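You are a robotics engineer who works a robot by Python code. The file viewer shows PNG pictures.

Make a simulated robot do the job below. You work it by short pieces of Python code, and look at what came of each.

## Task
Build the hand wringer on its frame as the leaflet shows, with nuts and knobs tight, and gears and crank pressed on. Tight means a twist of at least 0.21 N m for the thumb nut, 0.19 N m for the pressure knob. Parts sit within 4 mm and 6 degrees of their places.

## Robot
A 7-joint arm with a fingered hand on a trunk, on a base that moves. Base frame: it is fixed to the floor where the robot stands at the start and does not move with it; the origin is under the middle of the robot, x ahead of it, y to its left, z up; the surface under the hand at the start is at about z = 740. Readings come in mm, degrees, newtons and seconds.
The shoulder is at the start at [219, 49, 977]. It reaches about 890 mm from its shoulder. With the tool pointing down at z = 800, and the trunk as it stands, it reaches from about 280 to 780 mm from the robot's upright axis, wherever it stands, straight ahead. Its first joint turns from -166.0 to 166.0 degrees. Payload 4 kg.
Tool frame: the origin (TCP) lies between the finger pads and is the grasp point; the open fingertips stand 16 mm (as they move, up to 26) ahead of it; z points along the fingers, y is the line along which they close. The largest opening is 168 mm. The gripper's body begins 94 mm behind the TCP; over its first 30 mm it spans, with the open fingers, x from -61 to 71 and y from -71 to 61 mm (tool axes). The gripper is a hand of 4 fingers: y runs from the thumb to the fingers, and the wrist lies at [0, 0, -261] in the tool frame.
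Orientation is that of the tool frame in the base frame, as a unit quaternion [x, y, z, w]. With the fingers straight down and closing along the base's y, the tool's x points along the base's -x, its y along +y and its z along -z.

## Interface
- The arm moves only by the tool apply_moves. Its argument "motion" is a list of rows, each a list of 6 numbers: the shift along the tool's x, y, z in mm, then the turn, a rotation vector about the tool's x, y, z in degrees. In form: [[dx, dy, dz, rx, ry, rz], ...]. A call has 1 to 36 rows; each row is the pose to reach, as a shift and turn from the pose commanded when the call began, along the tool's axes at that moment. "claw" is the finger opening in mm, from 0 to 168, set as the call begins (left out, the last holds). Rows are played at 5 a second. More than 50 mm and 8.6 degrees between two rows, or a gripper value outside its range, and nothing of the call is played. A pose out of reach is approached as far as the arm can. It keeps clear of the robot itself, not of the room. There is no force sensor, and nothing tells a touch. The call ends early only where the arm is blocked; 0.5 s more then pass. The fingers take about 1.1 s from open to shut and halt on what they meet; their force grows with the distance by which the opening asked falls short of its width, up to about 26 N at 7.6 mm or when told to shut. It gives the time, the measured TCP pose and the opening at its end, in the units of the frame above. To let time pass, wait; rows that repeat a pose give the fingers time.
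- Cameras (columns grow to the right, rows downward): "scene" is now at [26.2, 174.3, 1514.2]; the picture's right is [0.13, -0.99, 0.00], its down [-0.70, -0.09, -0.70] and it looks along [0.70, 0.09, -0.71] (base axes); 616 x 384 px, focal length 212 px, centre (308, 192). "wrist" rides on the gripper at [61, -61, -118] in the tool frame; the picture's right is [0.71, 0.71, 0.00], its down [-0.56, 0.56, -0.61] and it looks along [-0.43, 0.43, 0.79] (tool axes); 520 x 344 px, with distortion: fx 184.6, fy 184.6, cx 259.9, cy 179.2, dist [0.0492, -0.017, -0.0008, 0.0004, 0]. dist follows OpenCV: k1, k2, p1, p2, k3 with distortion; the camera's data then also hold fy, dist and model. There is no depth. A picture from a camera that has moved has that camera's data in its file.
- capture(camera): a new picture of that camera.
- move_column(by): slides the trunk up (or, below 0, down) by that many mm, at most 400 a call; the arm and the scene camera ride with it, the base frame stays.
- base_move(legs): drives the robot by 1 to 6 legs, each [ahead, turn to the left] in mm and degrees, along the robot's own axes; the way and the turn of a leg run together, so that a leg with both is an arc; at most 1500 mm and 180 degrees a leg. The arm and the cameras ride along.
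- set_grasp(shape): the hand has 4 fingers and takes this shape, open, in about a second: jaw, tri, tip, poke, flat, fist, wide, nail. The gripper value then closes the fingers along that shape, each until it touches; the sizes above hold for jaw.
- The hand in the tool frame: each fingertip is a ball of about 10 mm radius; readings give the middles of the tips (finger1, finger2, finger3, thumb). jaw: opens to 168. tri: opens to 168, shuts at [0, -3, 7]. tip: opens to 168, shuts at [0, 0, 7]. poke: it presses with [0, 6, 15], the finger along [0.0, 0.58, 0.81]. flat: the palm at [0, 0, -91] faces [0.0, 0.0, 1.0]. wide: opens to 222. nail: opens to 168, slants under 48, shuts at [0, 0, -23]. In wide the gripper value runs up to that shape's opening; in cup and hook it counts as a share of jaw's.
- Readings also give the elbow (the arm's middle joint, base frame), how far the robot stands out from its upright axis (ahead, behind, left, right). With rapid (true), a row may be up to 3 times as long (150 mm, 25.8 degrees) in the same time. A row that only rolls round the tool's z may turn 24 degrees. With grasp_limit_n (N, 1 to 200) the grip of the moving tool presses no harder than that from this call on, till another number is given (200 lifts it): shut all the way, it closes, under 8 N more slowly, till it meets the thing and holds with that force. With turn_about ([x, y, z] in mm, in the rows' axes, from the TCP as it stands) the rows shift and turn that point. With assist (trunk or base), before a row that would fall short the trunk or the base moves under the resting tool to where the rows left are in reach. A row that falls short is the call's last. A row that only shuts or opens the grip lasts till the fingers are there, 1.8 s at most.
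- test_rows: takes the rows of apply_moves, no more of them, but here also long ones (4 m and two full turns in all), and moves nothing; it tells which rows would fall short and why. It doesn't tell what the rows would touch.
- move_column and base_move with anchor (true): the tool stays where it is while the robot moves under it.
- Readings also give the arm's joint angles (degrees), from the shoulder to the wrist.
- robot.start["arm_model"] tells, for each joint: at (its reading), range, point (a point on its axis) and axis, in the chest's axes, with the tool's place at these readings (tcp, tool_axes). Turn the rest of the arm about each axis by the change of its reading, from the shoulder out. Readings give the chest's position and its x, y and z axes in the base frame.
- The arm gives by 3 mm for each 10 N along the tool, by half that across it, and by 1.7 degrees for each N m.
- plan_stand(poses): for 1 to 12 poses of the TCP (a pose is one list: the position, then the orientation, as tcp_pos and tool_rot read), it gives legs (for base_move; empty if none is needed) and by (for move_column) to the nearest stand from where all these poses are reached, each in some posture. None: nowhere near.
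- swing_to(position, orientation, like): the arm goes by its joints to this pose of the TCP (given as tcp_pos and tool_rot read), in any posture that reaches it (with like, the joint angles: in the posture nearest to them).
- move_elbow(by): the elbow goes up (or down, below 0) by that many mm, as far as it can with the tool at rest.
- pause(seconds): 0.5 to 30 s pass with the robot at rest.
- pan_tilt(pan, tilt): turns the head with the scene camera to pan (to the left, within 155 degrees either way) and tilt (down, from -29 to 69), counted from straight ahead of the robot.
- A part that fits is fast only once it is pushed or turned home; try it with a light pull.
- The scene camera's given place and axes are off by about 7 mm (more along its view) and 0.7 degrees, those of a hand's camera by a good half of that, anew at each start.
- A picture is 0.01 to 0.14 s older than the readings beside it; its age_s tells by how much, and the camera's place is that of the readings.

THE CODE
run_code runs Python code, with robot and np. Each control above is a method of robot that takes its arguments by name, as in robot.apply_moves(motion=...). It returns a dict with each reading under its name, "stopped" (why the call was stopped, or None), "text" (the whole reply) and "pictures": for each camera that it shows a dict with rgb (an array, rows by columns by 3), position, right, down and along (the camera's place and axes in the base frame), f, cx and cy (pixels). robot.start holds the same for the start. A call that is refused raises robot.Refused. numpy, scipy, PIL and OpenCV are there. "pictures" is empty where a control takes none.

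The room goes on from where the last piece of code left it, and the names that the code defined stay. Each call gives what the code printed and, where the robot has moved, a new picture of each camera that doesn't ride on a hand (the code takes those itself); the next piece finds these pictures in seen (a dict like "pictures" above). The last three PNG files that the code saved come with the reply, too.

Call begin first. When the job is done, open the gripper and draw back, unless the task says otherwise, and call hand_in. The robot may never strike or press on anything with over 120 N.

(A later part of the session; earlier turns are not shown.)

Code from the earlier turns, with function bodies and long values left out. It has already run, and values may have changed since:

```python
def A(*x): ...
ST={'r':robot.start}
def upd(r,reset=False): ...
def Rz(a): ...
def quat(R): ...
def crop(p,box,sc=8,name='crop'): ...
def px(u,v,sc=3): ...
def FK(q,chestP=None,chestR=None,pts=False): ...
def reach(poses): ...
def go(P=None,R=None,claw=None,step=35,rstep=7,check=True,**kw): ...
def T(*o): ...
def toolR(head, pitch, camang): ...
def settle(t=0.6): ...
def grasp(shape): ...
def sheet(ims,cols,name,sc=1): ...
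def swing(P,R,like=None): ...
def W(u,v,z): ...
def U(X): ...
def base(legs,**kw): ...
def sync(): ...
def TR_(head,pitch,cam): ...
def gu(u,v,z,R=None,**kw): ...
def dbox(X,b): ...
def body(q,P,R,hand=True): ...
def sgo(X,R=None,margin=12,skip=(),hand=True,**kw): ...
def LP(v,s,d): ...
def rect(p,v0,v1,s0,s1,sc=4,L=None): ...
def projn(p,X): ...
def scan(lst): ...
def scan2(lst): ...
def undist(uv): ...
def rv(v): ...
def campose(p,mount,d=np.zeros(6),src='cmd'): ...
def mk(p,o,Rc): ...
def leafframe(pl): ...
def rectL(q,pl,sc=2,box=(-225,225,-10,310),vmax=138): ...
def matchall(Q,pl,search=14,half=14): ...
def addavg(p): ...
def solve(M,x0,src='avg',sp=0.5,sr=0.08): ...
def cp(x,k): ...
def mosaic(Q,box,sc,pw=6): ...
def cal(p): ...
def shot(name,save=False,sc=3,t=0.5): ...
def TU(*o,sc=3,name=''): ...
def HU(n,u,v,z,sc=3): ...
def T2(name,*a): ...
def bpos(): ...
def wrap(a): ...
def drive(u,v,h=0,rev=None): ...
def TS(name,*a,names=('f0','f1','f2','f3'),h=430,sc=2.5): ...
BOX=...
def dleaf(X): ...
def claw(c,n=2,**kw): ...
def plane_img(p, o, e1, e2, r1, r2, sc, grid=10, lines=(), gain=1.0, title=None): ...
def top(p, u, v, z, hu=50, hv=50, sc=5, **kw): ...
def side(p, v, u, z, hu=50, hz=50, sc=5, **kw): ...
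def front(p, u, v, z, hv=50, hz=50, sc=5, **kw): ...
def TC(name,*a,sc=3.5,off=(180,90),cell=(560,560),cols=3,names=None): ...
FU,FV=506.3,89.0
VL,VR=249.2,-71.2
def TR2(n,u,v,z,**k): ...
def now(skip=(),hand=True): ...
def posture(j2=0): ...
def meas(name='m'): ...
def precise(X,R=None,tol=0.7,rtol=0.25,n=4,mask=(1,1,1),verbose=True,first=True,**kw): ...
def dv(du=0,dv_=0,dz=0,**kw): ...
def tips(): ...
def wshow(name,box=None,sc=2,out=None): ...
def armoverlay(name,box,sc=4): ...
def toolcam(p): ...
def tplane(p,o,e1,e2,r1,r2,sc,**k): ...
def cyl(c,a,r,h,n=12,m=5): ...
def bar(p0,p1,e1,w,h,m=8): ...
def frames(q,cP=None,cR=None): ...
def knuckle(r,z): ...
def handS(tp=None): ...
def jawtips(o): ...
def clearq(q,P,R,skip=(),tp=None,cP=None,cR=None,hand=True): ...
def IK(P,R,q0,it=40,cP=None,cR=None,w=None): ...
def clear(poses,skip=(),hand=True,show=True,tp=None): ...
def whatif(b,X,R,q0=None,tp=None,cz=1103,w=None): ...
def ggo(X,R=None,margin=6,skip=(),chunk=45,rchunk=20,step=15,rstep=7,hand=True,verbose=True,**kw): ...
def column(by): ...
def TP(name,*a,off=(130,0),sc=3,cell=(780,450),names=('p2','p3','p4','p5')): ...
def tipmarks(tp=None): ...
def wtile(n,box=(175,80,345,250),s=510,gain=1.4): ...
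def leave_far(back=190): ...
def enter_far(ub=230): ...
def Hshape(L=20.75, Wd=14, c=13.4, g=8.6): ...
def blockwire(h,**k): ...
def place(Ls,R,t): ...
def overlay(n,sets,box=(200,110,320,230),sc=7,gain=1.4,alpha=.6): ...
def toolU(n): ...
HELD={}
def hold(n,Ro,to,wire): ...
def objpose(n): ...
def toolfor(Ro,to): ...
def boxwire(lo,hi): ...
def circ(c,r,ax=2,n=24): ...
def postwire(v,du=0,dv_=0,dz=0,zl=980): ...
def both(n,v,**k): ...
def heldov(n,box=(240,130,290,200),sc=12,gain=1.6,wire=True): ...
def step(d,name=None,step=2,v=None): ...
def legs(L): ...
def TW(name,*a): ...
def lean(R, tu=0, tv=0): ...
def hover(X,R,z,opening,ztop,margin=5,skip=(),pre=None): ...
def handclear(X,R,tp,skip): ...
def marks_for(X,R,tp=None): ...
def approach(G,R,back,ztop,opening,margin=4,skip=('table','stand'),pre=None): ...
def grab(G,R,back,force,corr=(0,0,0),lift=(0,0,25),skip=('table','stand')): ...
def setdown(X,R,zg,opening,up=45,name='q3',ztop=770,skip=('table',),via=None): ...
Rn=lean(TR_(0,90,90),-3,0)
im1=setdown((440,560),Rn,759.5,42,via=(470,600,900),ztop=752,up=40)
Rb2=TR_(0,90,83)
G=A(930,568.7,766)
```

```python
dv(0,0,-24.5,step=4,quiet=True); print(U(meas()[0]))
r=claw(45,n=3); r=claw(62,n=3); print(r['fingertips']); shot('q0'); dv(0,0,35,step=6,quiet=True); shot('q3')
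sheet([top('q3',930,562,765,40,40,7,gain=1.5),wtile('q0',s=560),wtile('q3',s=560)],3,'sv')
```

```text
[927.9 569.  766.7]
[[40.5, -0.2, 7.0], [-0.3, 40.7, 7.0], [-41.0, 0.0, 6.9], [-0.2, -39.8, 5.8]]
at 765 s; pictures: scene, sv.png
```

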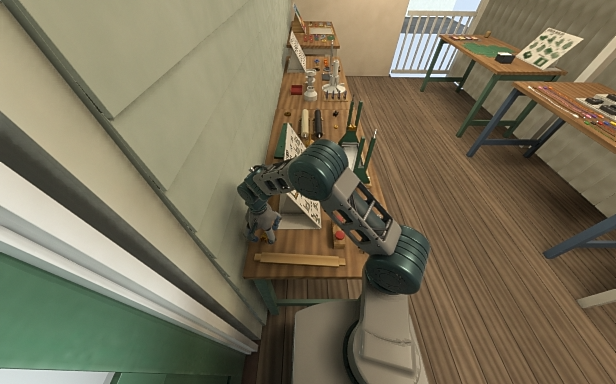

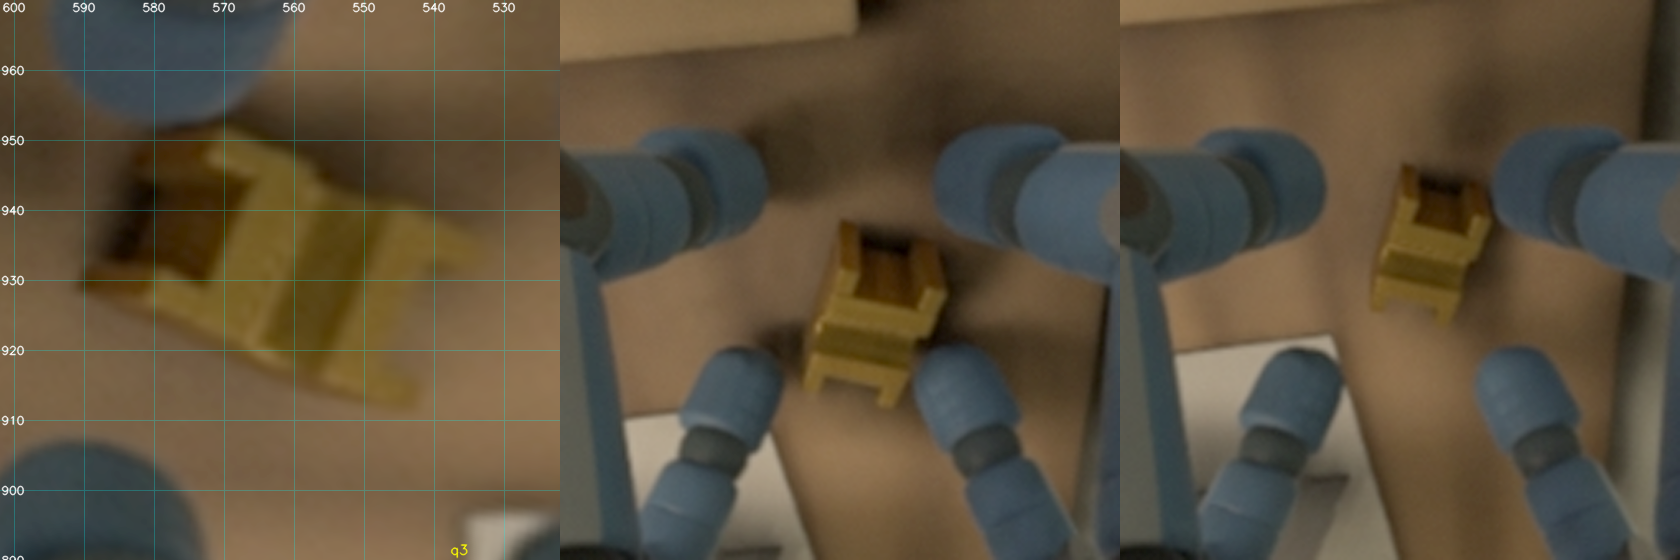

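```python
Rb2=TR_(0,90,90-23.1); G=A(931.6,556.5,766)
claw(52); ggo((930,556.5,802),Rb2,margin=2); precise((931.6,556.5,792),Rb2,n=3)
a=top('m',932,556,765,35,35,8,gain=1.5,lines=marks_for(G,Rb2))
dv(0,0,-26,step=7,quiet=True); precise(G,Rb2,first=False,n=3,tol=0.5); shot('q0',t=0); now(('table','stand'))
sheet([a,top('q0',932,556,765,35,35,8,gain=1.5,lines=tipmarks()),wtile('q0',s=560)],3,'sv')
```

```text
clear [('wall', (5, 'fing', 0)), ('table', (44, 'tip', 0)), ('bar', (46, 'tip', 0)), ('stand', (47, 'tip', 0))] q [ 11. -68.  47.  90.  -0.  43.  34.] ikerr 0.0
at [931.5 556.6 791.2] err [-0.1  0.1 -0.8] rot [-0.01, 0.11, 0.05] iters 2 cmd off [ 0.6  0.1 -1.1]
at [931.6 556.5 765.7] err [ 0.  -0.  -0.3] rot [0.06, 0.06, 0.03] iters 1 cmd off [-0.5 -0.2 -1.1]
clear [('wall', (2, 'fing', 0)), ('bar', (25, 'tip', 0)), ('leaf', (32, 'j6', 0)), ('rib2', (80, 'fing', 0))] q [ 12. -69.  53.  87.   0.  40.  34.] ikerr 0.0
at 773 s; pictures: scene, sv.png
```

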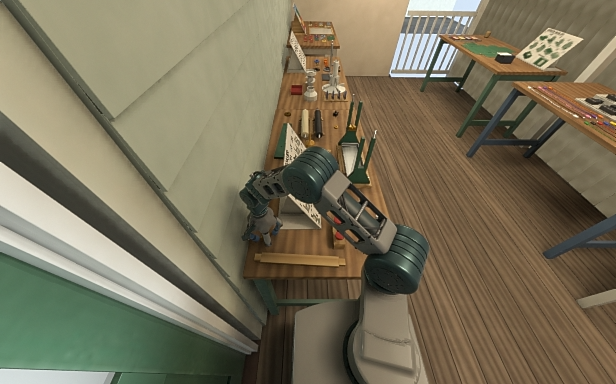

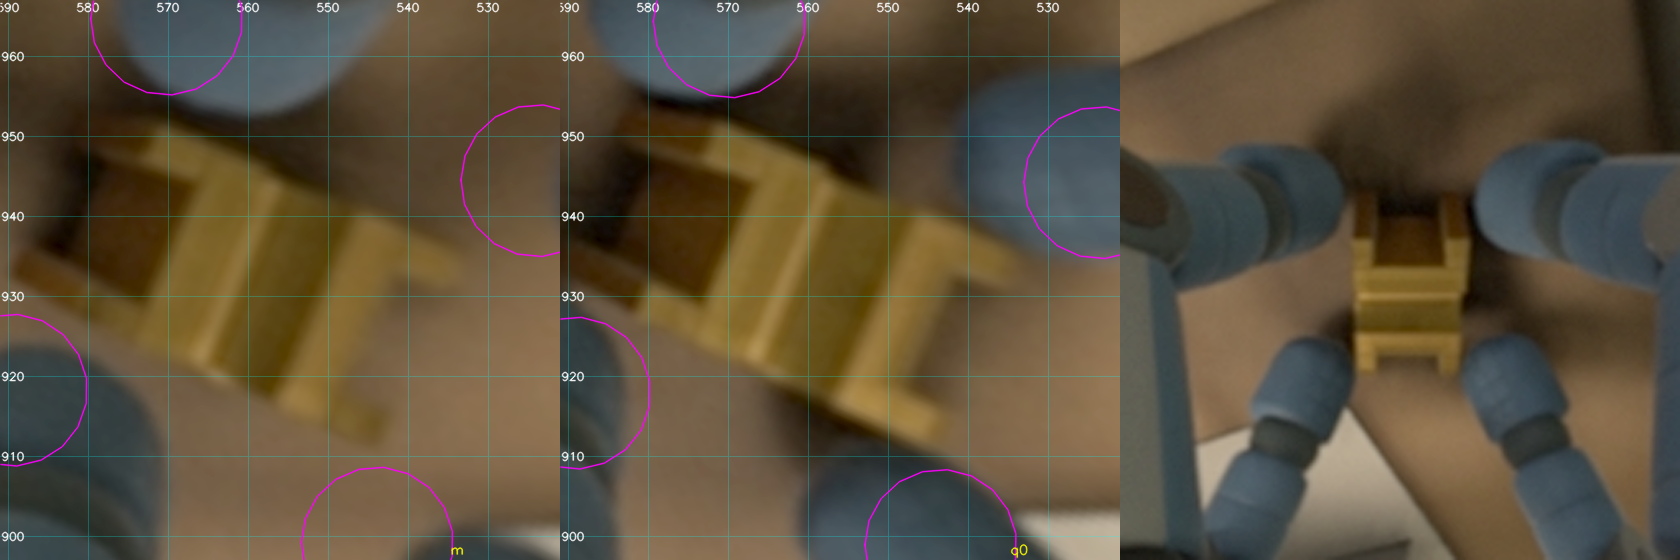

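```python
r=claw(36,n=5,grasp_limit_n=14); print(r['grip_width'],r['fingertips']); meas('q1')
dv(-3,0,25,step=6,quiet=True); meas('q2'); print(ST['r']['grip_width'],ST['r']['fingertips'])
hold('q1',Rz(90-23.1),(932,557,741),blockwire(24,Wd=13.2,c=13.3,g=8.5))
sheet([heldov(n,box=(235,130,290,200),sc=10) for n in('q1','q2')],2,'sv')
```

```text
44.0 [[27.5, 0.0, 4.3], [-0.1, 27.8, 5.5], [-29.2, -0.4, 5.8], [0.2, -28.9, 5.6]]
44.0 [[27.5, 0.0, 4.3], [-0.1, 27.8, 5.5], [-29.2, -0.4, 5.8], [0.2, -28.9, 5.6]]
at 777 s; pictures: scene, sv.png
```

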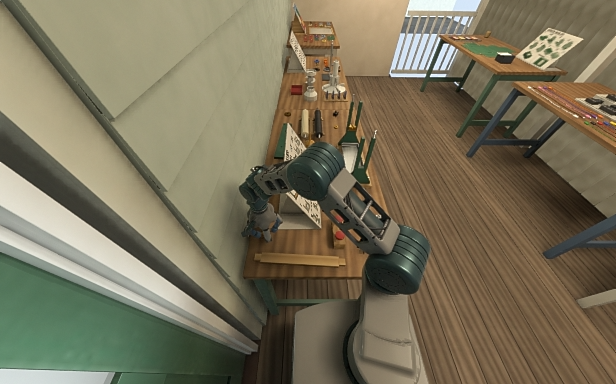

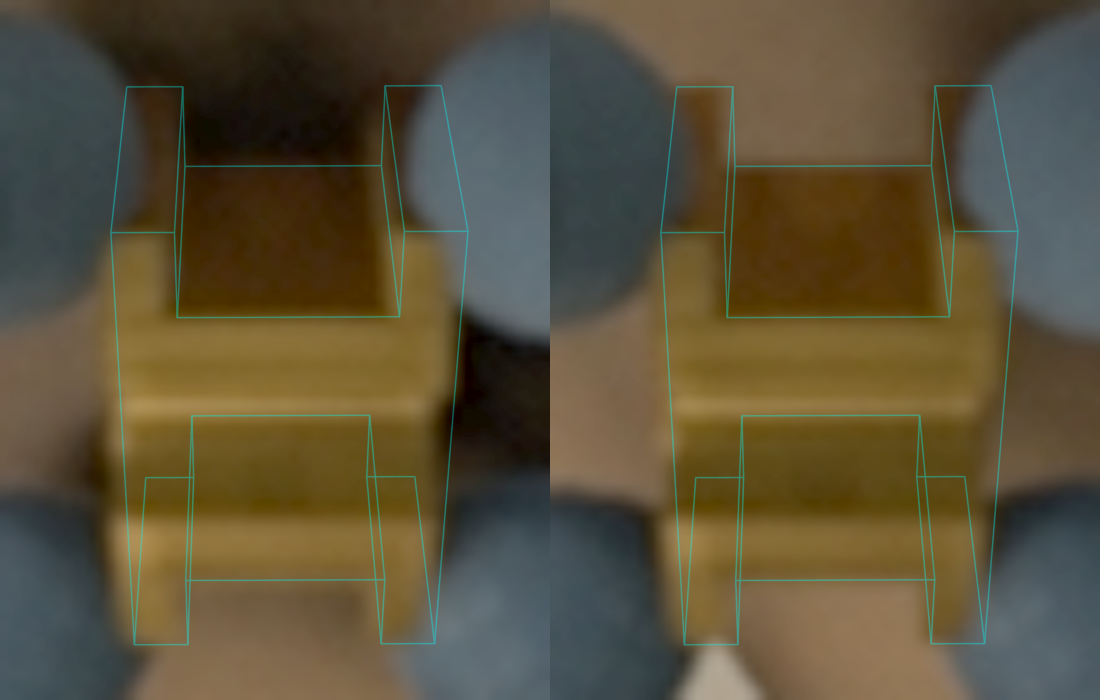

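```python
HELD['t']=HELD['t']+HELD['R']@A(0,0.8,0)
ggo((925,570,860),verbose=False,margin=2); ggo((860,620,930),TR_(0,90,90),verbose=False); sgo((620,610,1115),quiet=True); posture(0)
u0,v0,h0=bpos(); legs([[-(1120-v0),0]])
u0,v0,h0=bpos(); legs([[0,wrap(180-h0)],[u0-10,0]])
def drive(u,v,h=0,rev=None):
    u0,v0,h0=bpos(); d=np.hypot(u-u0,v-v0); a=np.degrees(np.arctan2(v-v0,u-u0))
    if rev is None: rev=abs(wrap(a-h0))+abs(wrap(h-a))>abs(wrap(a+180-h0))+abs(wrap(h-a-180))
    if rev: a=wrap(a+180); d=-d
    if abs(d)>3:
        for k in range(2):
            e=wrap(a-bpos()[2])
            if abs(e)>(0.5 if k==0 else 1.5): upd(robot.base_move(legs=[[0,float(e)]]),True)
        r=upd(robot.base_move(legs=[[float(d),0]]),True)
        if r['stopped']: print(r['stopped'])
    for k in range(2):
        e=wrap(h-bpos()[2])
        if abs(e)>1.5: upd(robot.base_move(legs=[[0,float(e)]]),True)
    sync(); print('stand',np.round(bpos(),1))
drive(20,220,0,rev=False)
X,R=toolfor(Rz(180),(FU,VL,1090)); print(X); sgo(X,R,quiet=True)
X,R=toolfor(Rz(180),(FU,VL,1070)); precise(X,R,step=12)
sheet([both('m',VL),overlay('m',[],box=(205,105,315,225))],2,'sv')
```

```text
like [ -2.   0. -29. 119.  -7.  90. -36.] 0.3
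t 788.6 tcp [ 453.8  741.2 1114.9] err [-0.2 -0.7 -0.1] rot err 0.1 grip 43.0 J [-1.2, -3.5, -29.4, 118.7, -3.5, 90.6, -37.4] 
base [337.5, 1139.4, -76.3] -> [309.6, 1234.9, -76.7] None stands out [477.0, 255.0, 267.0, 267.0]
t 791.4 tcp [ 431.5  835.6 1114. ] err [ 0.5  0.  -0.1] rot err 0.1 grip 42.8 J [3.2, -12.1, -28.9, 118.5, -1.7, 90.3, -35.0] 
stand [ 599.1 1123.2  -90.7]
base [309.6, 1234.8, -76.7] -> [-280.3, 1065.9, -163.8] None stands out [477.0, 257.0, 267.0, 267.0]
t 800.0 tcp [-671.9  932.3 1114. ] err [-1.4  0.9 -0.8] rot err 0.0 grip 42.5 J [3.1, -12.2, -28.6, 118.2, -1.4, 90.4, -35.1] 
stand [ -14.  1102.  -177.8]
t 815.8 tcp [ 375.6  332.  1115. ] err [0. 0. 0.] rot err 0.0 grip 42.8 J [3.2, -12.4, -28.8, 118.2, -1.0, 90.5, -35.4] 
stand [ 29.4 208.    0. ]
[ 506.9  249.9 1114.2]
at [ 506.9  250.4 1093.5] err [-0.1  0.5 -0.6] rot [-0.02, 0.15, -0.11] iters 3 cmd off [ 0.7  0.4 -1.3]
obj [ 506.2  249.7 1069.4] rot [0.01, 0.15, -0.11]
at 822 s; pictures: scene, sv.png
```

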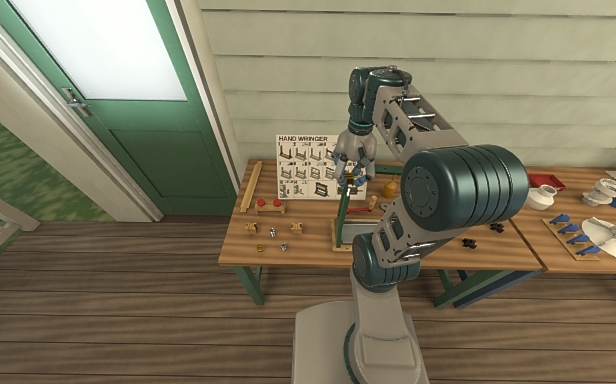

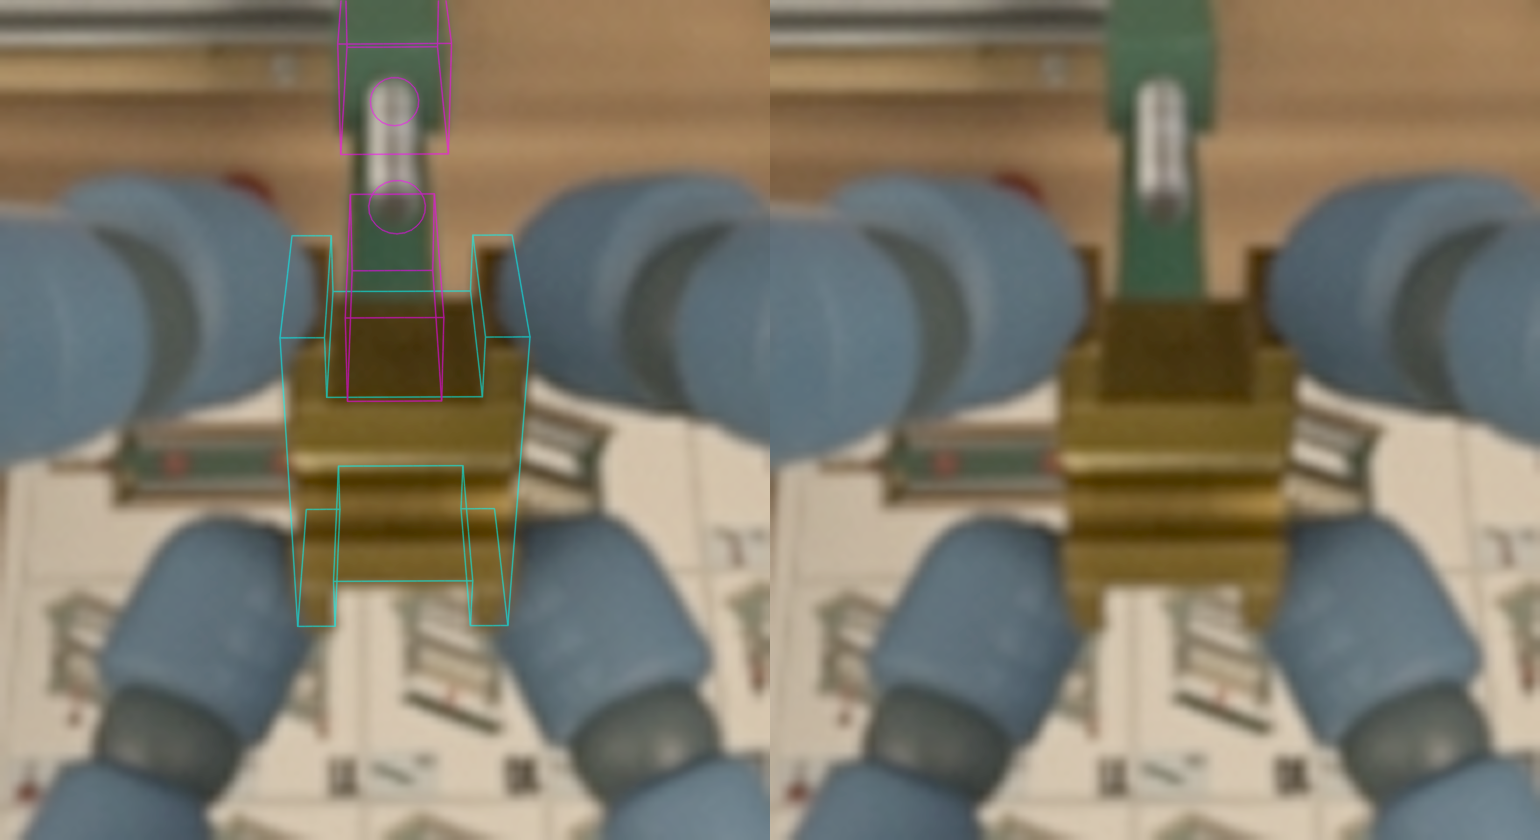

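```python
HELD['t']=HELD['t']+HELD['R']@A(-0.6,-0.35,0)
step((-0.4,-1.0,-20),'i0',5); step((0,0,-19),'i1',4)
sheet([both('i0',VL),both('i1',VL)],2,'sv')
```

```text
meas [ 508.5  250.2 1073.5] meas-cmd [1.2 0.9 0.6] obj [ 508.4  249.9 1049.3] grip 43.3
meas [ 506.1  249.4 1052.9] meas-cmd [-1.1  0.  -1. ] obj [ 506.   249.  1028.7] grip 43.3
obj [ 508.4  249.9 1049.3] rot [0.06, 0.14, -0.07]
obj [ 506.   249.  1028.7] rot [0.03, 0.13, -0.1]
at 826 s; pictures: scene, sv.png
```

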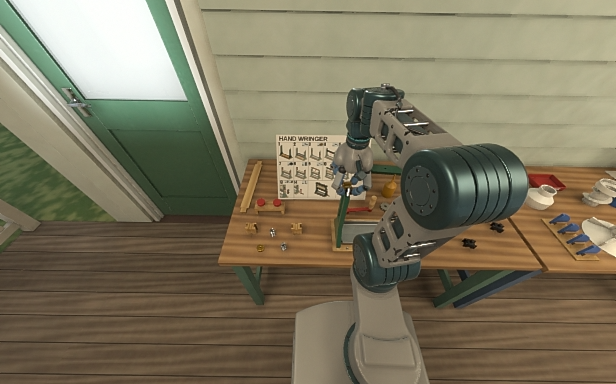

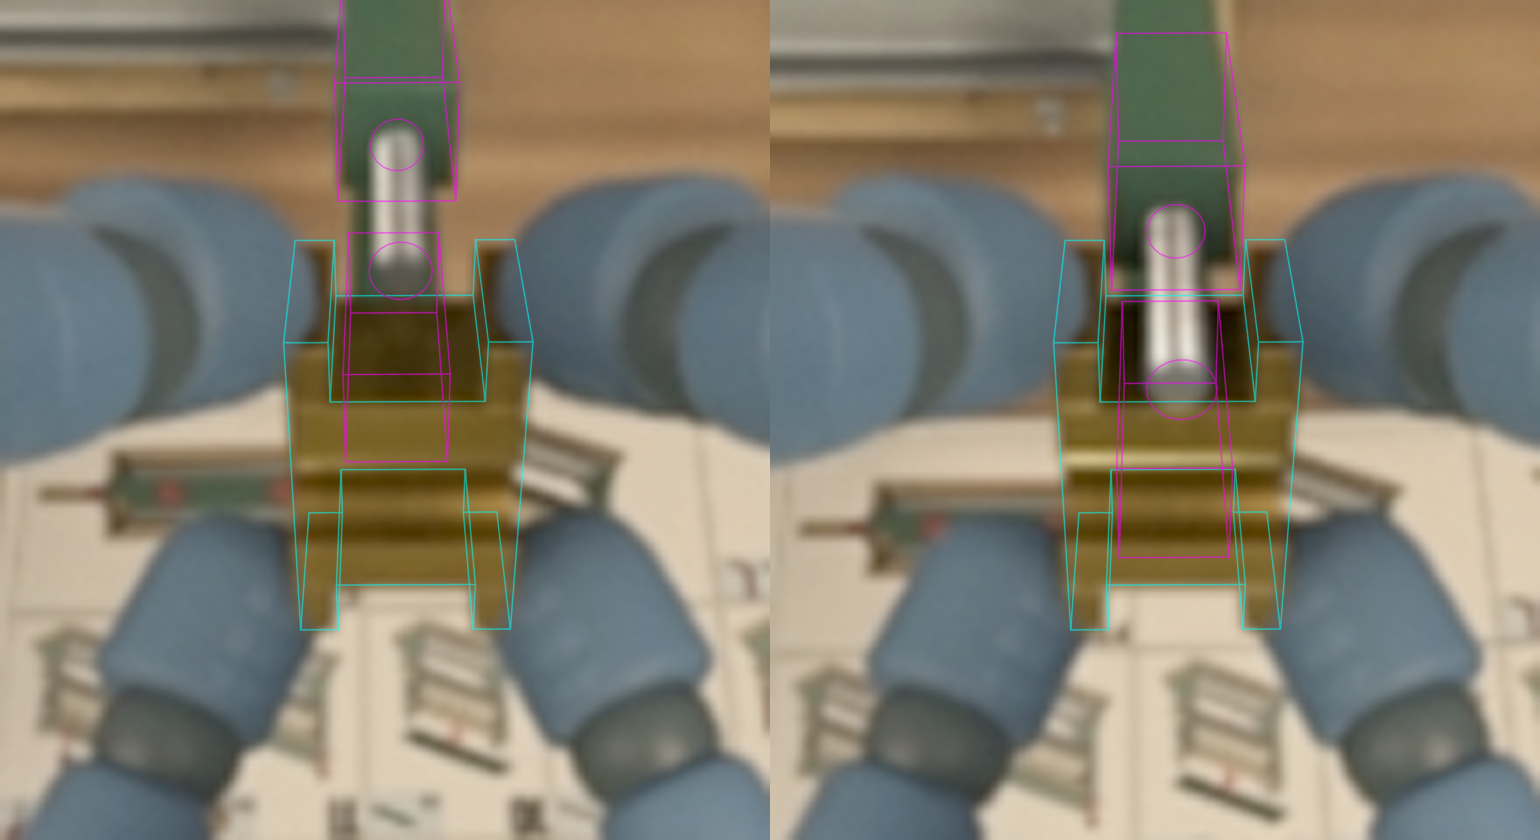

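```python
def insert(ds,lim=2.8,name='i4'):
    for d in ds:
        P=step((0,0,d),name,1.5 if abs(d)<7 else 4)
        if U(P-ST['P'])[2]>lim: print('resistance'); return False
    return True
dv(0,-0.4,0,quiet=True,check=False)
ok=insert([-5,-5,-6])
sheet([both('i4',VL),overlay('i4',[],box=(205,105,315,225))],2,'sv')
```

```text
meas [ 507.1  249.7 1049. ] meas-cmd [-0.2  0.7  0.1] obj [ 506.9  249.3 1024.8] grip 43.3
meas [ 506.7  249.  1043.3] meas-cmd [-0.6  0.1 -0.6] obj [ 506.6  248.7 1019.1] grip 43.0
meas [ 506.5  249.5 1039.3] meas-cmd [-0.7  0.5  1.4] obj [ 506.4  249.2 1015.1] grip 43.0
obj [ 506.4  249.2 1015.1] rot [0.13, 0.35, -0.01]
at 832 s; pictures: scene, sv.png
```

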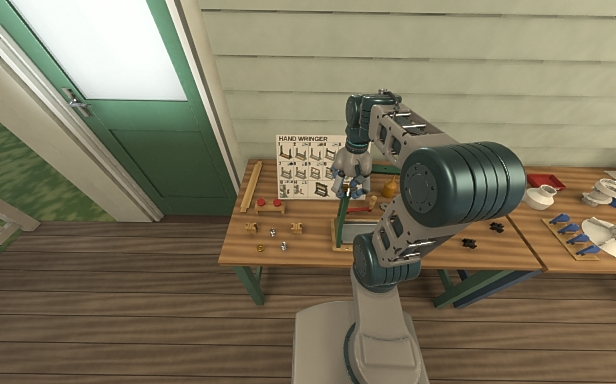

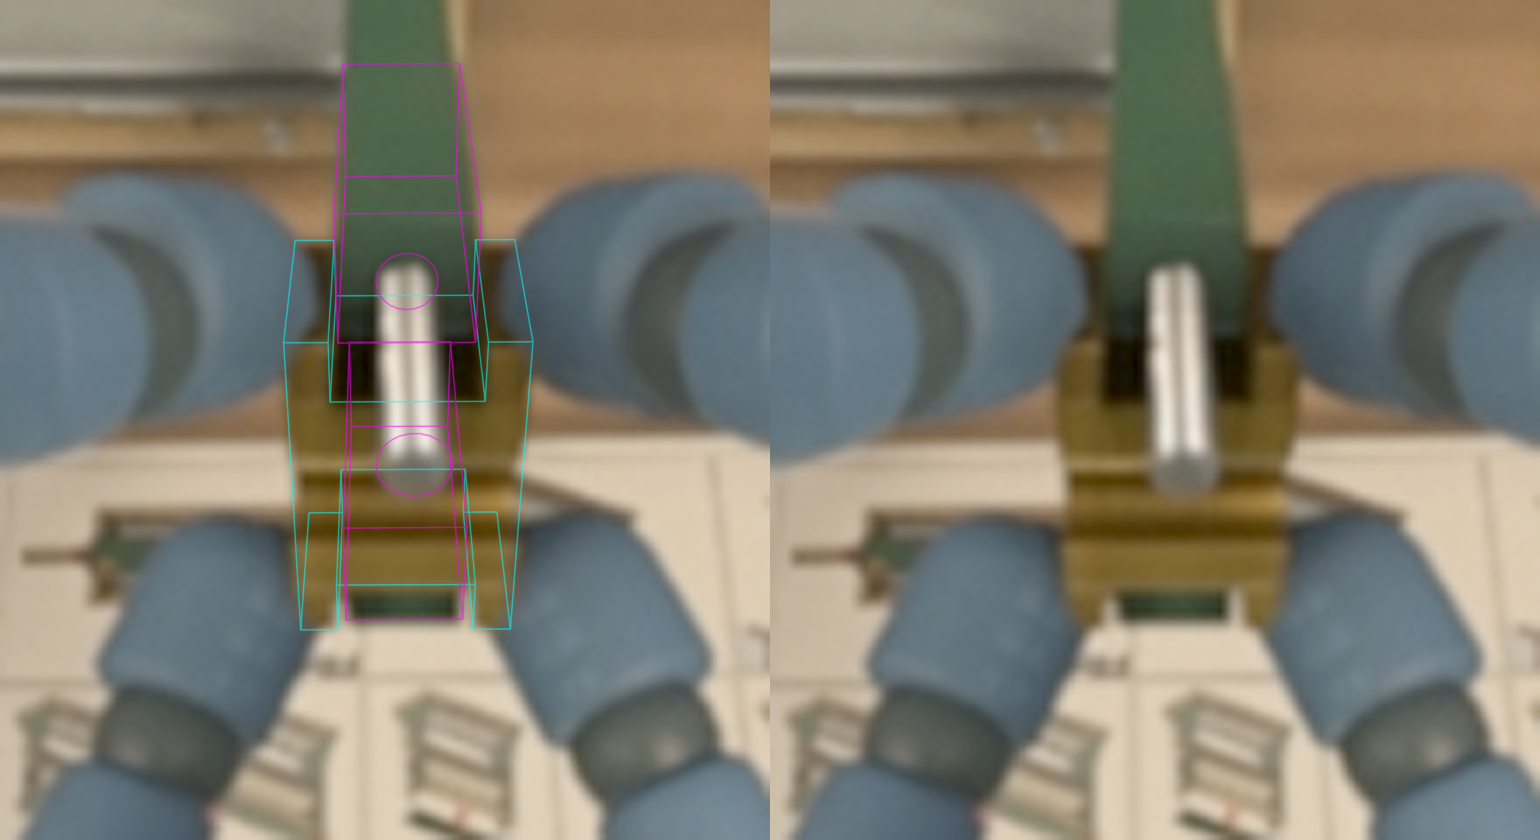

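```python
ok=insert([-12,-16,-18,-12],lim=3.5)
if ok:
    claw(60,n=4); settle(1.0); HELD.clear(); dv(0,0,130,step=20,quiet=True); claw(4)
    sgo((490,150,1115),TR_(0,90,180),quiet=True); sgo((480,130,1040),TR_(50,75,180),quiet=True)
    ggo((495,185,990),TR_(70,65,180),chunk=60); shot('j1')
    sheet([side('j1',VL-13,FU,890,55,45,7),wtile('j1',(150,0,370,180),s=770)[:630]],2,'sv')
```

```text
meas [ 506.   248.6 1027.9] meas-cmd [-1.3 -0.4  2. ] obj [ 505.8  248.2 1003.7] grip 43.0
meas [ 505.9  249.1 1011.6] meas-cmd [-1.4  0.1  1.7] obj [505.8 248.7 987.4] grip 43.0
meas [505.6 248.7 993. ] meas-cmd [-1.6 -0.2  1.1] obj [505.5 248.4 968.8] grip 43.0
meas [505.5 248.7 980.2] meas-cmd [-1.7 -0.2  0.3] obj [505.5 248.4 956. ] grip 43.0
clear [('upL', (20, 'fing', 0)), ('studL', (24, 'fing', 0)), ('upR', (118, 'cam', 0)), ('studR', (134, 'cam', 0))] q [  36.  -18.  -11.  136.  -38.   47. -104.] ikerr 0.0
at 852 s; pictures: scene, sv.png
```

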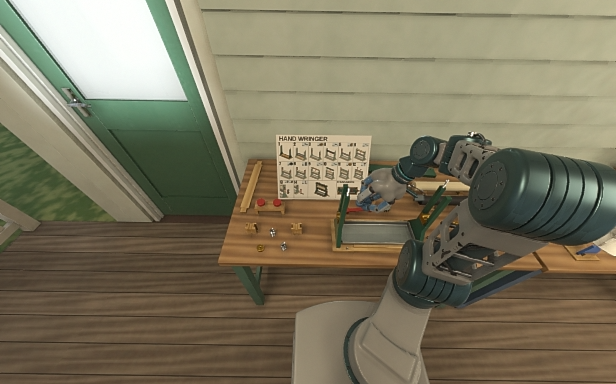

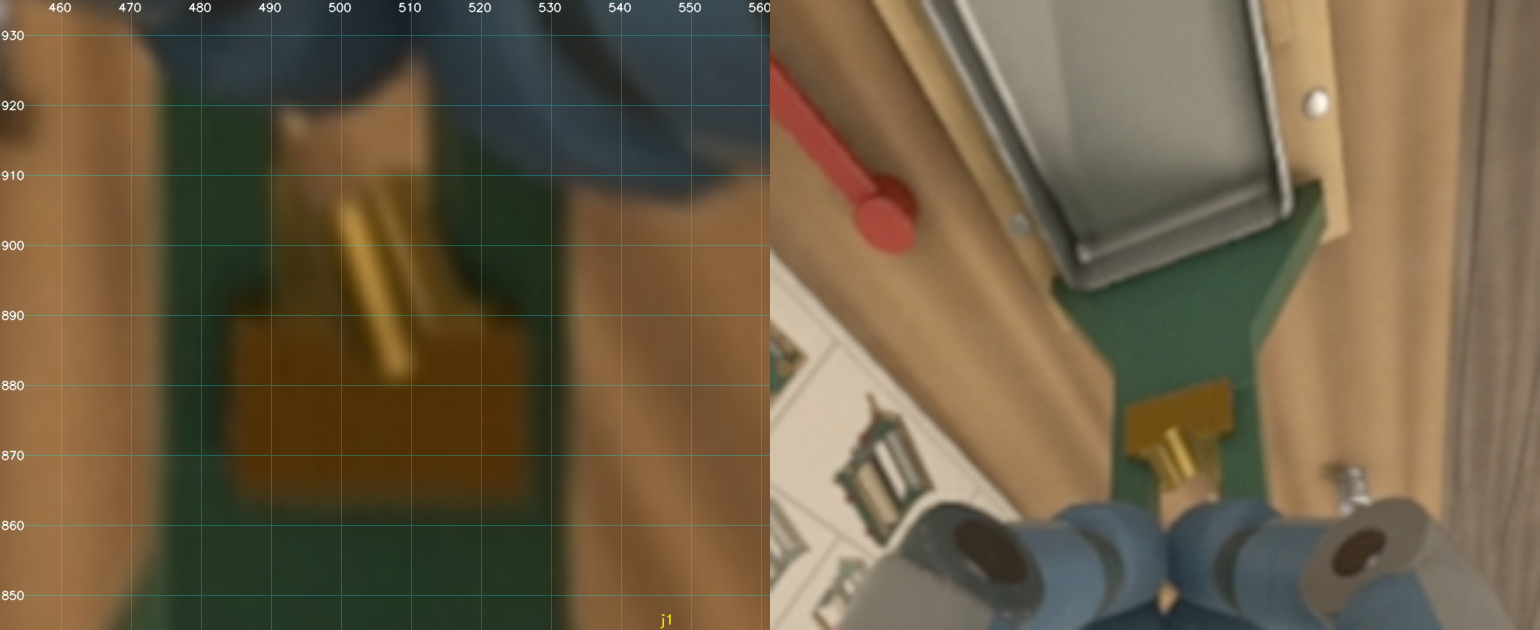

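```python
ggo((480,130,1040),TR_(50,75,180),chunk=60,verbose=False); sgo((450,200,1120),TR_(0,90,180),quiet=True); posture(0)
drive(30,-130,0,rev=False)
u0,v0,h0=bpos(); legs([[70,0]])
BOX['rollers']=((675,-520,740),(830,-90,815))
sgo((600,-250,1100),quiet=True)
ggo((760,-200,930),chunk=100,step=30); shot('v0')
ggo((760,-380,930),chunk=100,step=30); shot('v1')
ggo((560,-330,930),chunk=100,step=30); shot('v2')
sheet([wtile(n,(0,0,520,150),s=1560,gain=1.2) for n in('v0','v1','v2')],1,'sv')
```

```text
like [ 10.   0. -24. 114. -43.  90. -11.] 0.3
t 856.9 tcp [ 388.8  304.2 1120.9] err [0.6 1.3 0.9] rot err 0.3 grip 3.9 J [11.5, -3.5, -23.8, 113.5, -44.9, 90.3, -7.9] 
t 868.1 tcp [ 460.6  -14.8 1119.7] err [-0.9 -1.2 -0.3] rot err 0.2 grip 3.9 J [11.0, -2.9, -24.2, 114.0, -43.6, 90.3, -9.2] 
stand [  26.1 -126.6    1.4]
base [55.9, -116.5, 15.4] -> [123.0, -99.1, 15.6] None stands out [478.0, 264.0, 267.0, 267.0]
t 869.9 tcp [ 528.1    6.7 1120.5] err [1.2 0.6 0.1] rot err 0.2 grip 3.9 J [11.4, -3.9, -24.2, 113.8, -44.7, 90.5, -7.7] 
stand [  95.4 -125.9    1.6]
Traceback (most recent call last):
  File "code77", line 6, in <module>
    sgo((600,-250,1100),quiet=True)
    ~~~^^^^^^^^^^^^^^^^^^^^^^^^^^^^
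  File "code11", line 51, in sgo
    return go(P,R,**kw)
  File "code5", line 22, in go
    if not ok: raise RuntimeError('unreachable: '+t)
               ^^^^^^^^^^^^^^^^^^^^^^^^^^^^^^^^^^^^^
RuntimeError: unreachable: would fall short: row 1 (row 1: the arm can't take that pose from this posture; short by 4.0 mm and 0.0 degrees; another posture of the arm reaches the last pose; with assist the robot looks for a place from which the rows are in reach)
fingertips at the last pose, as now bent (base frame): [[631.0, -91.0, 1093.0], [649.0, -86.0, 1093.0], [654.0, -104.0, 1093.0], [637.0, -108.0, 1093.0]]
at 870 s; pictures: scene
```

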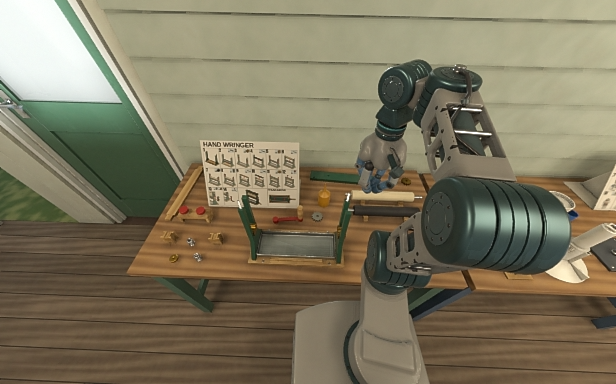

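```python
def posture(j2=0):
    P,R=ST['P'],ST['R']; q=A(ST['r']['joint angles']); best=None
    q[6]+=q[4]*np.sin(np.radians(q[5])); q[4]=0; q,e=IK(P,R,q,w=[1,1,1,1,.2,1,1])
    for k in range(30):
        d=np.clip(j2-q[1],-6,6); q[1]+=d; q[0]-=d*0.7; q,e=IK(P,R,q,w=[1,.3,1,1,.4,1,1])
    print('like',q.round(),round(e,1)); return swing(P,R,like=q)
posture(0)
sgo((600,-250,1100),quiet=True)
ggo((760,-200,930),chunk=100,step=30); shot('v0')
ggo((760,-380,930),chunk=100,step=30); shot('v1')
ggo((560,-330,930),chunk=100,step=30); shot('v2')
sheet([wtile(n,(0,0,520,150),s=1560,gain=1.2) for n in('v0','v1','v2')],1,'sv')
```

```text
like [  4.   0. -28. 117. -13.  92. -36.] 0.3
t 871.3 tcp [ 527.9    7.  1120.4] err [1.  0.9 0. ] rot err 0.2 grip 3.9 J [4.8, -1.0, -28.0, 116.5, -16.8, 91.4, -31.8] 
Traceback (most recent call last):
  File "code78", line 9, in <module>
    sgo((600,-250,1100),quiet=True)
    ~~~^^^^^^^^^^^^^^^^^^^^^^^^^^^^
  File "code11", line 51, in sgo
    return go(P,R,**kw)
  File "code5", line 22, in go
    if not ok: raise RuntimeError('unreachable: '+t)
               ^^^^^^^^^^^^^^^^^^^^^^^^^^^^^^^^^^^^^
RuntimeError: unreachable: would fall short: row 1 (row 1: the arm can't take that pose from this posture; short by 4.0 mm and 0.0 degrees; another posture of the arm reaches the last pose; with assist the robot looks for a place from which the rows are in reach)
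fingertips at the last pose, as now bent (base frame): [[631.0, -91.0, 1093.0], [649.0, -86.0, 1093.0], [654.0, -104.0, 1093.0], [637.0, -108.0, 1093.0]]
at 871 s; pictures: scene
```

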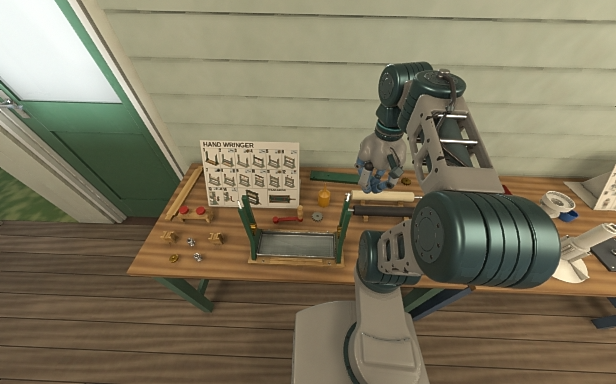

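```python
def swingto(X,R,j2=0):
    P=W(*X); u0,v0,h0=bpos(); a=-wrap(np.degrees(np.arctan2(X[1]-v0,X[0]-u0))-h0); best=None
    for q7 in(-135,-45,45,135):
        q,e=IK(P,R,[a-j2*.7,j2,0,100,0,60,q7],100,w=[1,.1,1,1,1,1,1]); c=e+abs(q[4])*.02+abs(q[6]-ST['r']['joint angles'][6])*.001
        if best is None or c<best[0]: best=(c,q,e)
    _,q,e=best; q0=A(ST['r']['joint angles']); m=min(min(d for d,_ in clearq(q0+(q-q0)*t,*FK(q0+(q-q0)*t)).values()) for t in np.linspace(0,1,12))
    print('like',q.round(),round(e,1),'clear',m)
    if e>1 or m<20: raise RuntimeError('no swing')
    return swing(P,R,like=q)
swingto((560,-200,1120),TR_(-5,78,180))
sgo((650,-250,1000),TR_(0,86,180),quiet=True)
ggo((760,-200,930),TR_(0,90,180),chunk=100,step=30); shot('v0')
ggo((760,-380,930),chunk=100,step=30); shot('v1')
ggo((560,-330,930),chunk=100,step=30); shot('v2')
sheet([wtile(n,(0,0,520,150),s=1560,gain=1.2) for n in('v0','v1','v2')],1,'sv')
```

```text
like [ 15.   0. -29. 118.  -9.  78. -45.] 0.0 clear 51
t 872.4 tcp [ 591.9  -58.6 1121.2] err [ 0.2 -0.   1.2] rot err 0.2 grip 3.9 J [14.5, 0.8, -28.2, 117.8, -9.4, 78.7, -44.6] 
clear [('upR', (96, 'shoulder', 0)), ('rollers', (97, 'tip', 0)), ('footR', (99, 'link1', 0)), ('table', (124, 'chest', 0))] q [ 10.  -1.  32.  86.  -0.  62. -52.] ikerr 0.0
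clear [('rollers', (97, 'tip', 0)), ('upR', (112, 'shoulder', 0)), ('footR', (123, 'link1', 0)), ('table', (125, 'chest', 0))] q [ 22.   3.  43.  67.  -1.  70. -68.] ikerr 0.0
clear [('upR', (119, 'shoulder', 0)), ('table', (125, 'chest', 0)), ('footR', (126, 'link1', 0)), ('rollers', (138, 'tip', 0))] q [ 24.   7.   3. 128.  -0.  49. -74.] ikerr 0.0
at 883 s; pictures: scene, sv.png
```

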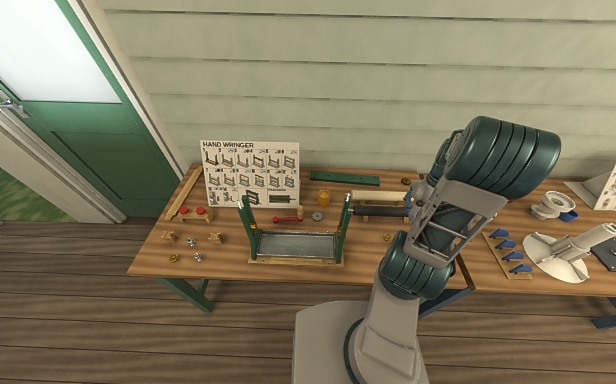

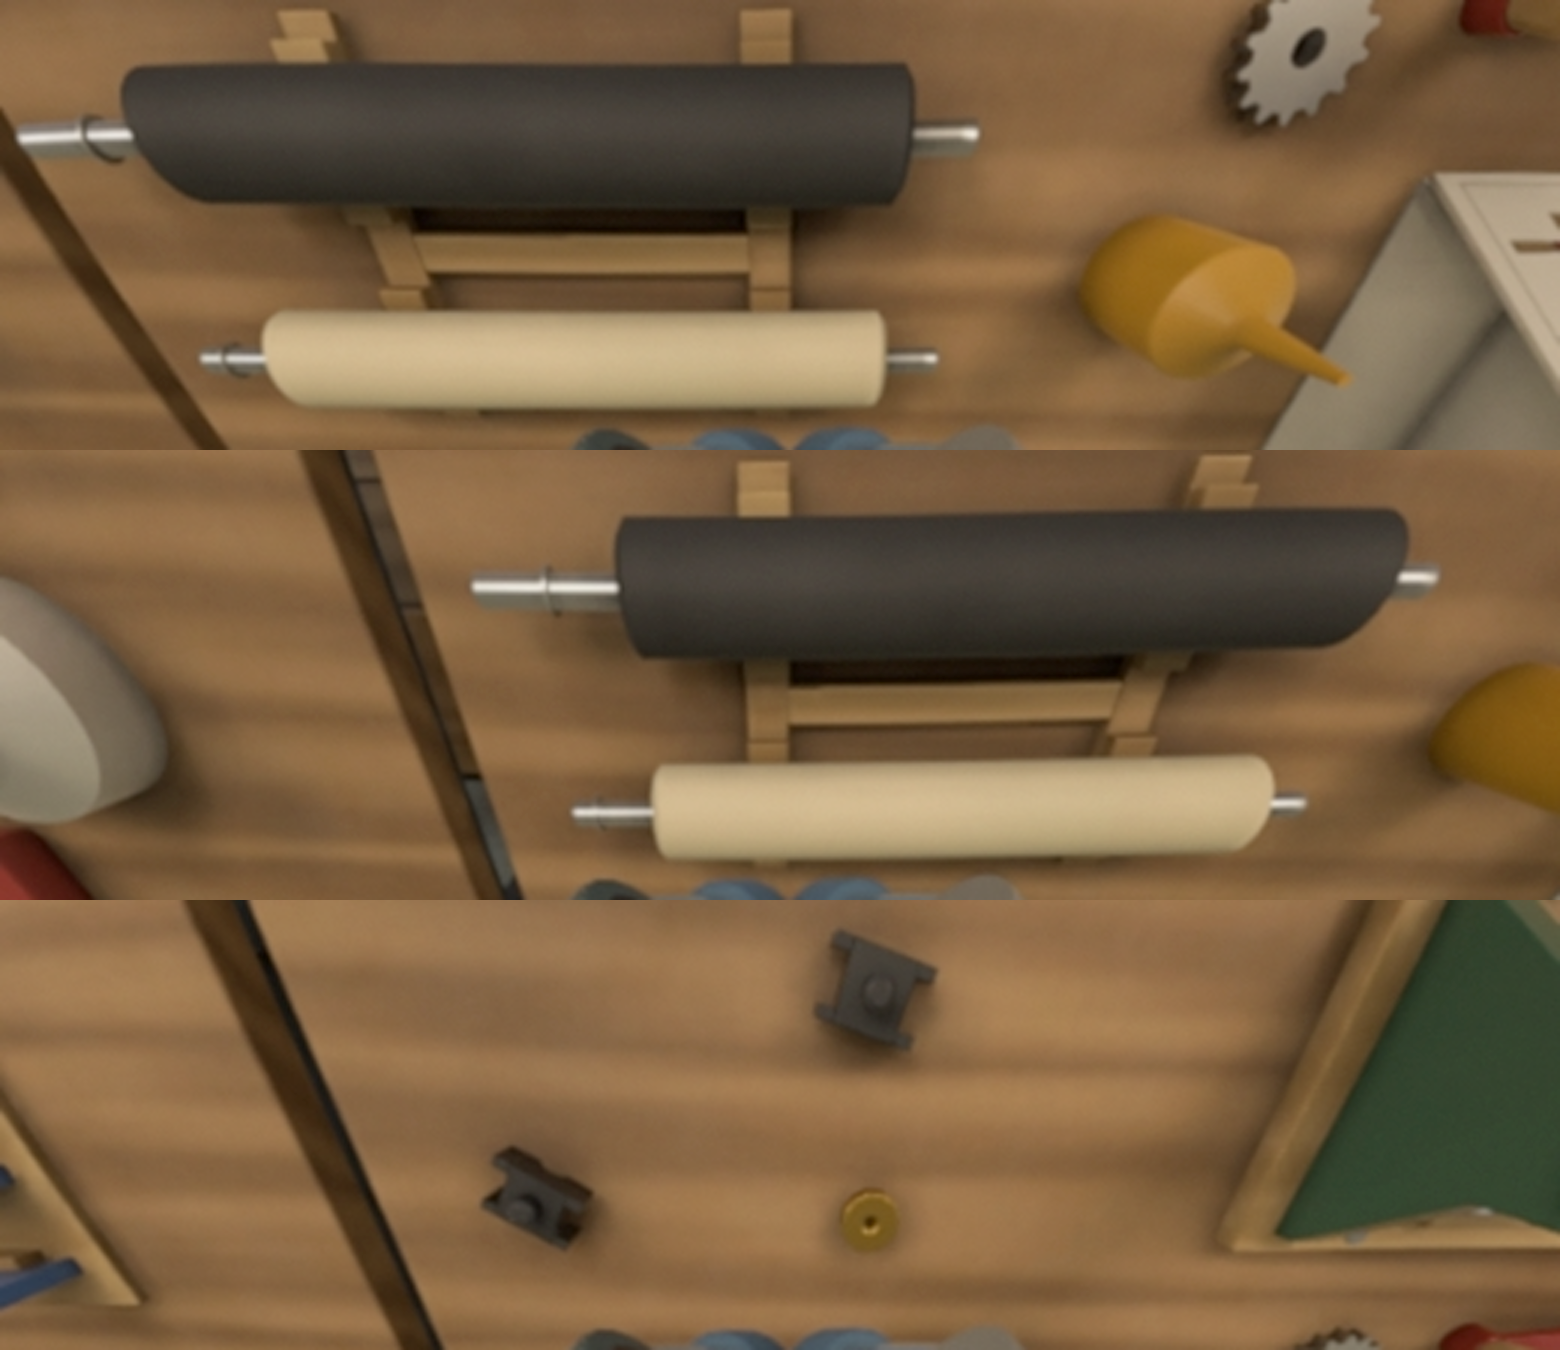

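```python
def TV(name,*a): return TS(name,*a,names=('v0','v1'),h=450,sc=3)
TV('black L end',(978,136),(1438,579)); TV('black R end',(20,139),(472,591)); TV('black collar',(103,139),(551,591))
TV('cream L end',(937,360),(1306,804)); TV('cream R end',(201,360),(573,816)); TV('cream collar',(235,360),(601,816))
TV('rack top',(741,39),(1205,486)); TV('rack mid',(749,236),(1120,681))
sheet([top(n,745,-300,787,hu=85,hv=225,sc=3.8) for n in('v0','v1')],1,'sv')
```

```text
black L end [ 683.3 -122.9  775.1] [0.3 0.3]
black R end [ 683.9 -502.   772.3] [0.9 0.9]
black collar [ 684.7 -472.6  767.2] [0. 0.]
cream L end [ 772.4 -122.8  774.8] [0. 0.]
cream R end [ 773.5 -484.   774. ] [0.6 0.5]
cream collar [ 774.9 -471.2  770.4] [0.6 0.5]
rack top [ 654.4 -215.7  755. ] [0.4 0.4]
rack mid [ 723.  -215.9  742.5] [0. 0.]
at 883 s; pictures: sv.png
```

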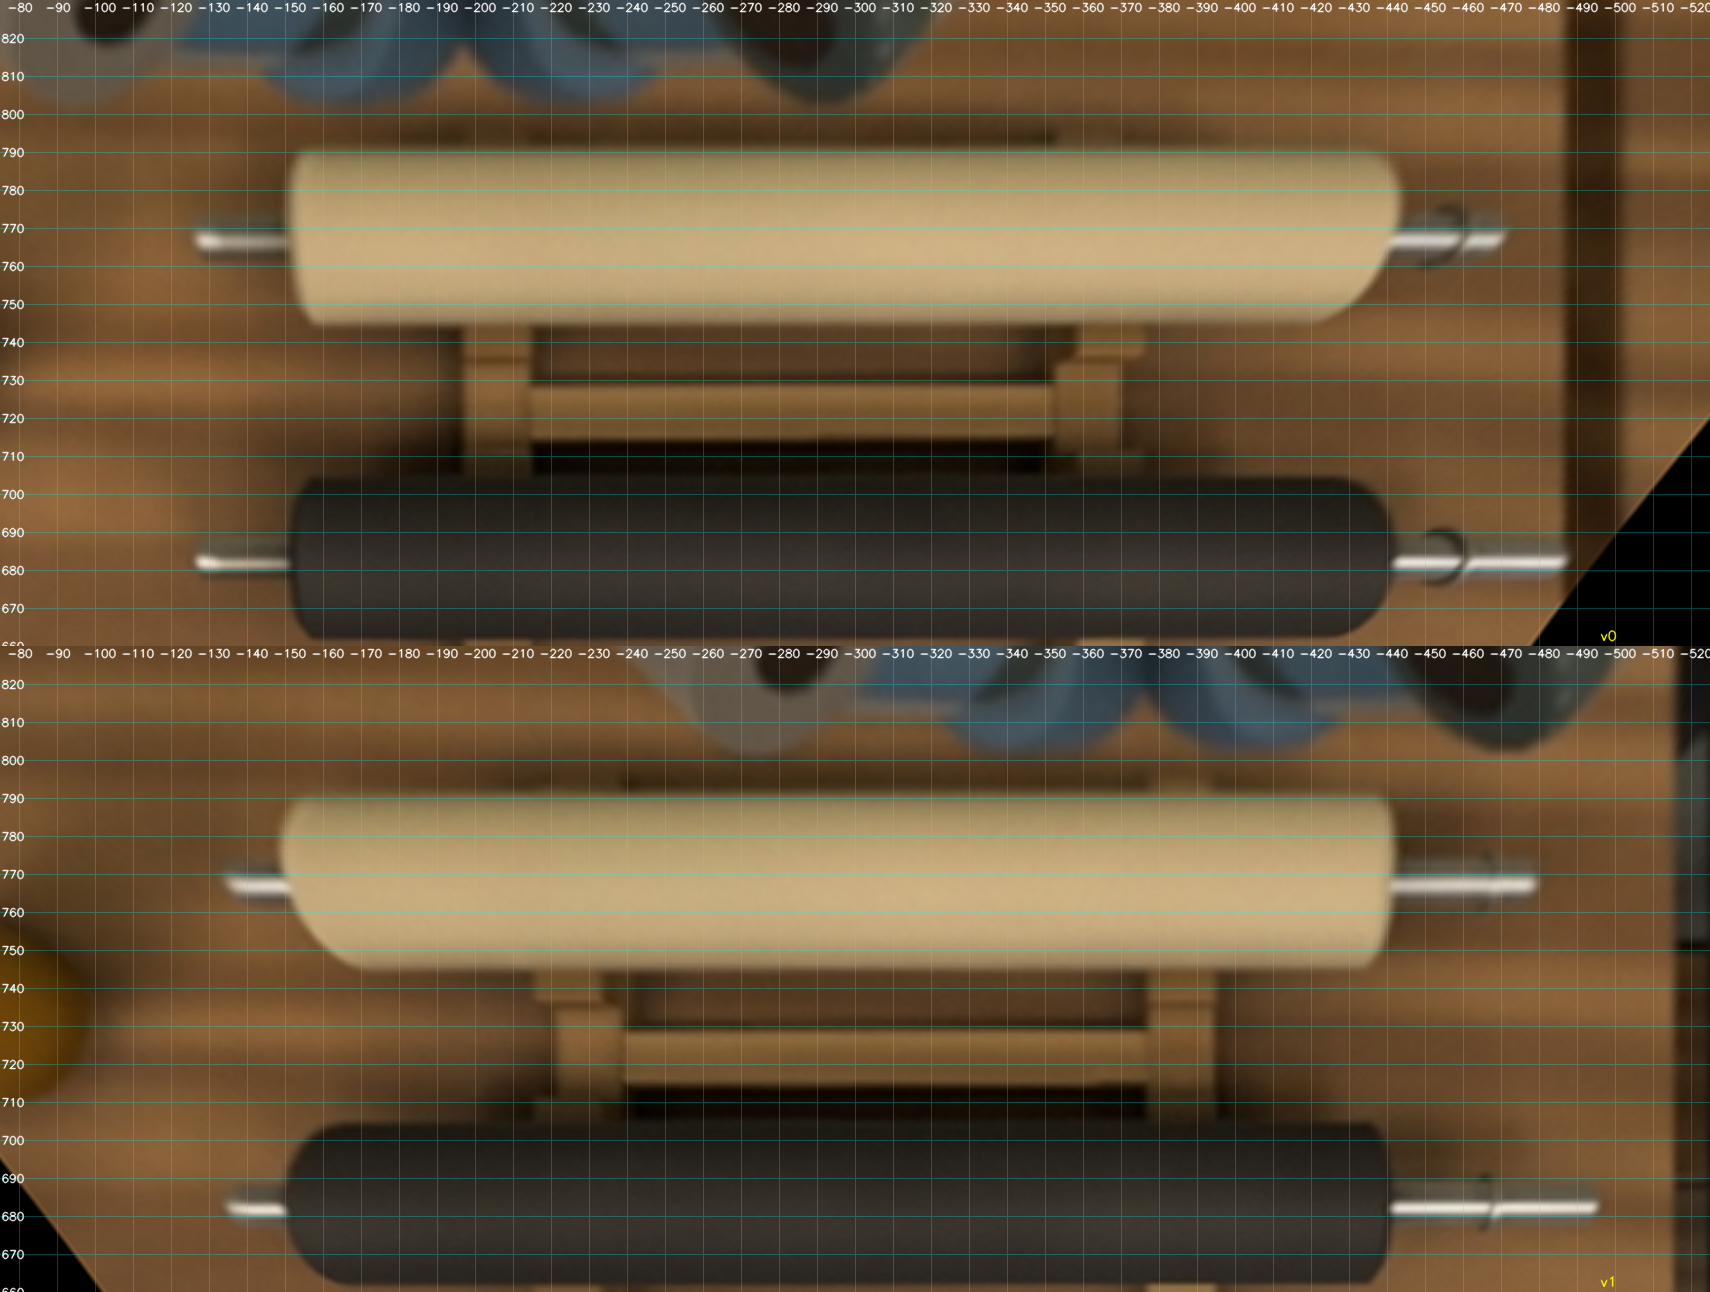

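```python
BOX['rollers']=((750,-486,740),(798,-120,790)); BOX['blackA']=((455,-320,740),(505,-270,782));BOX['blackB']=((535,-490,740),(585,-435,782))
Rr=TR_(0.1,90,180); G=A(684,-297,770)
claw(94); ggo((680,-297,880),Rr,chunk=100,step=30,verbose=False); ggo((684,-297,820),verbose=False); precise((684,-297,806),Rr,n=3)
sheet([top('m',700,-305,767,hu=60,hv=215,sc=4,lines=marks_for(G,Rr))],1,'sv')
```

```text
at [ 684.2 -297.1  805.9] err [ 0.2 -0.1 -0.1] rot [-0.0, 0.08, -0.19] iters 2 cmd off [ 0.7 -0.8 -1.2]
at 892 s; pictures: scene, sv.png
```

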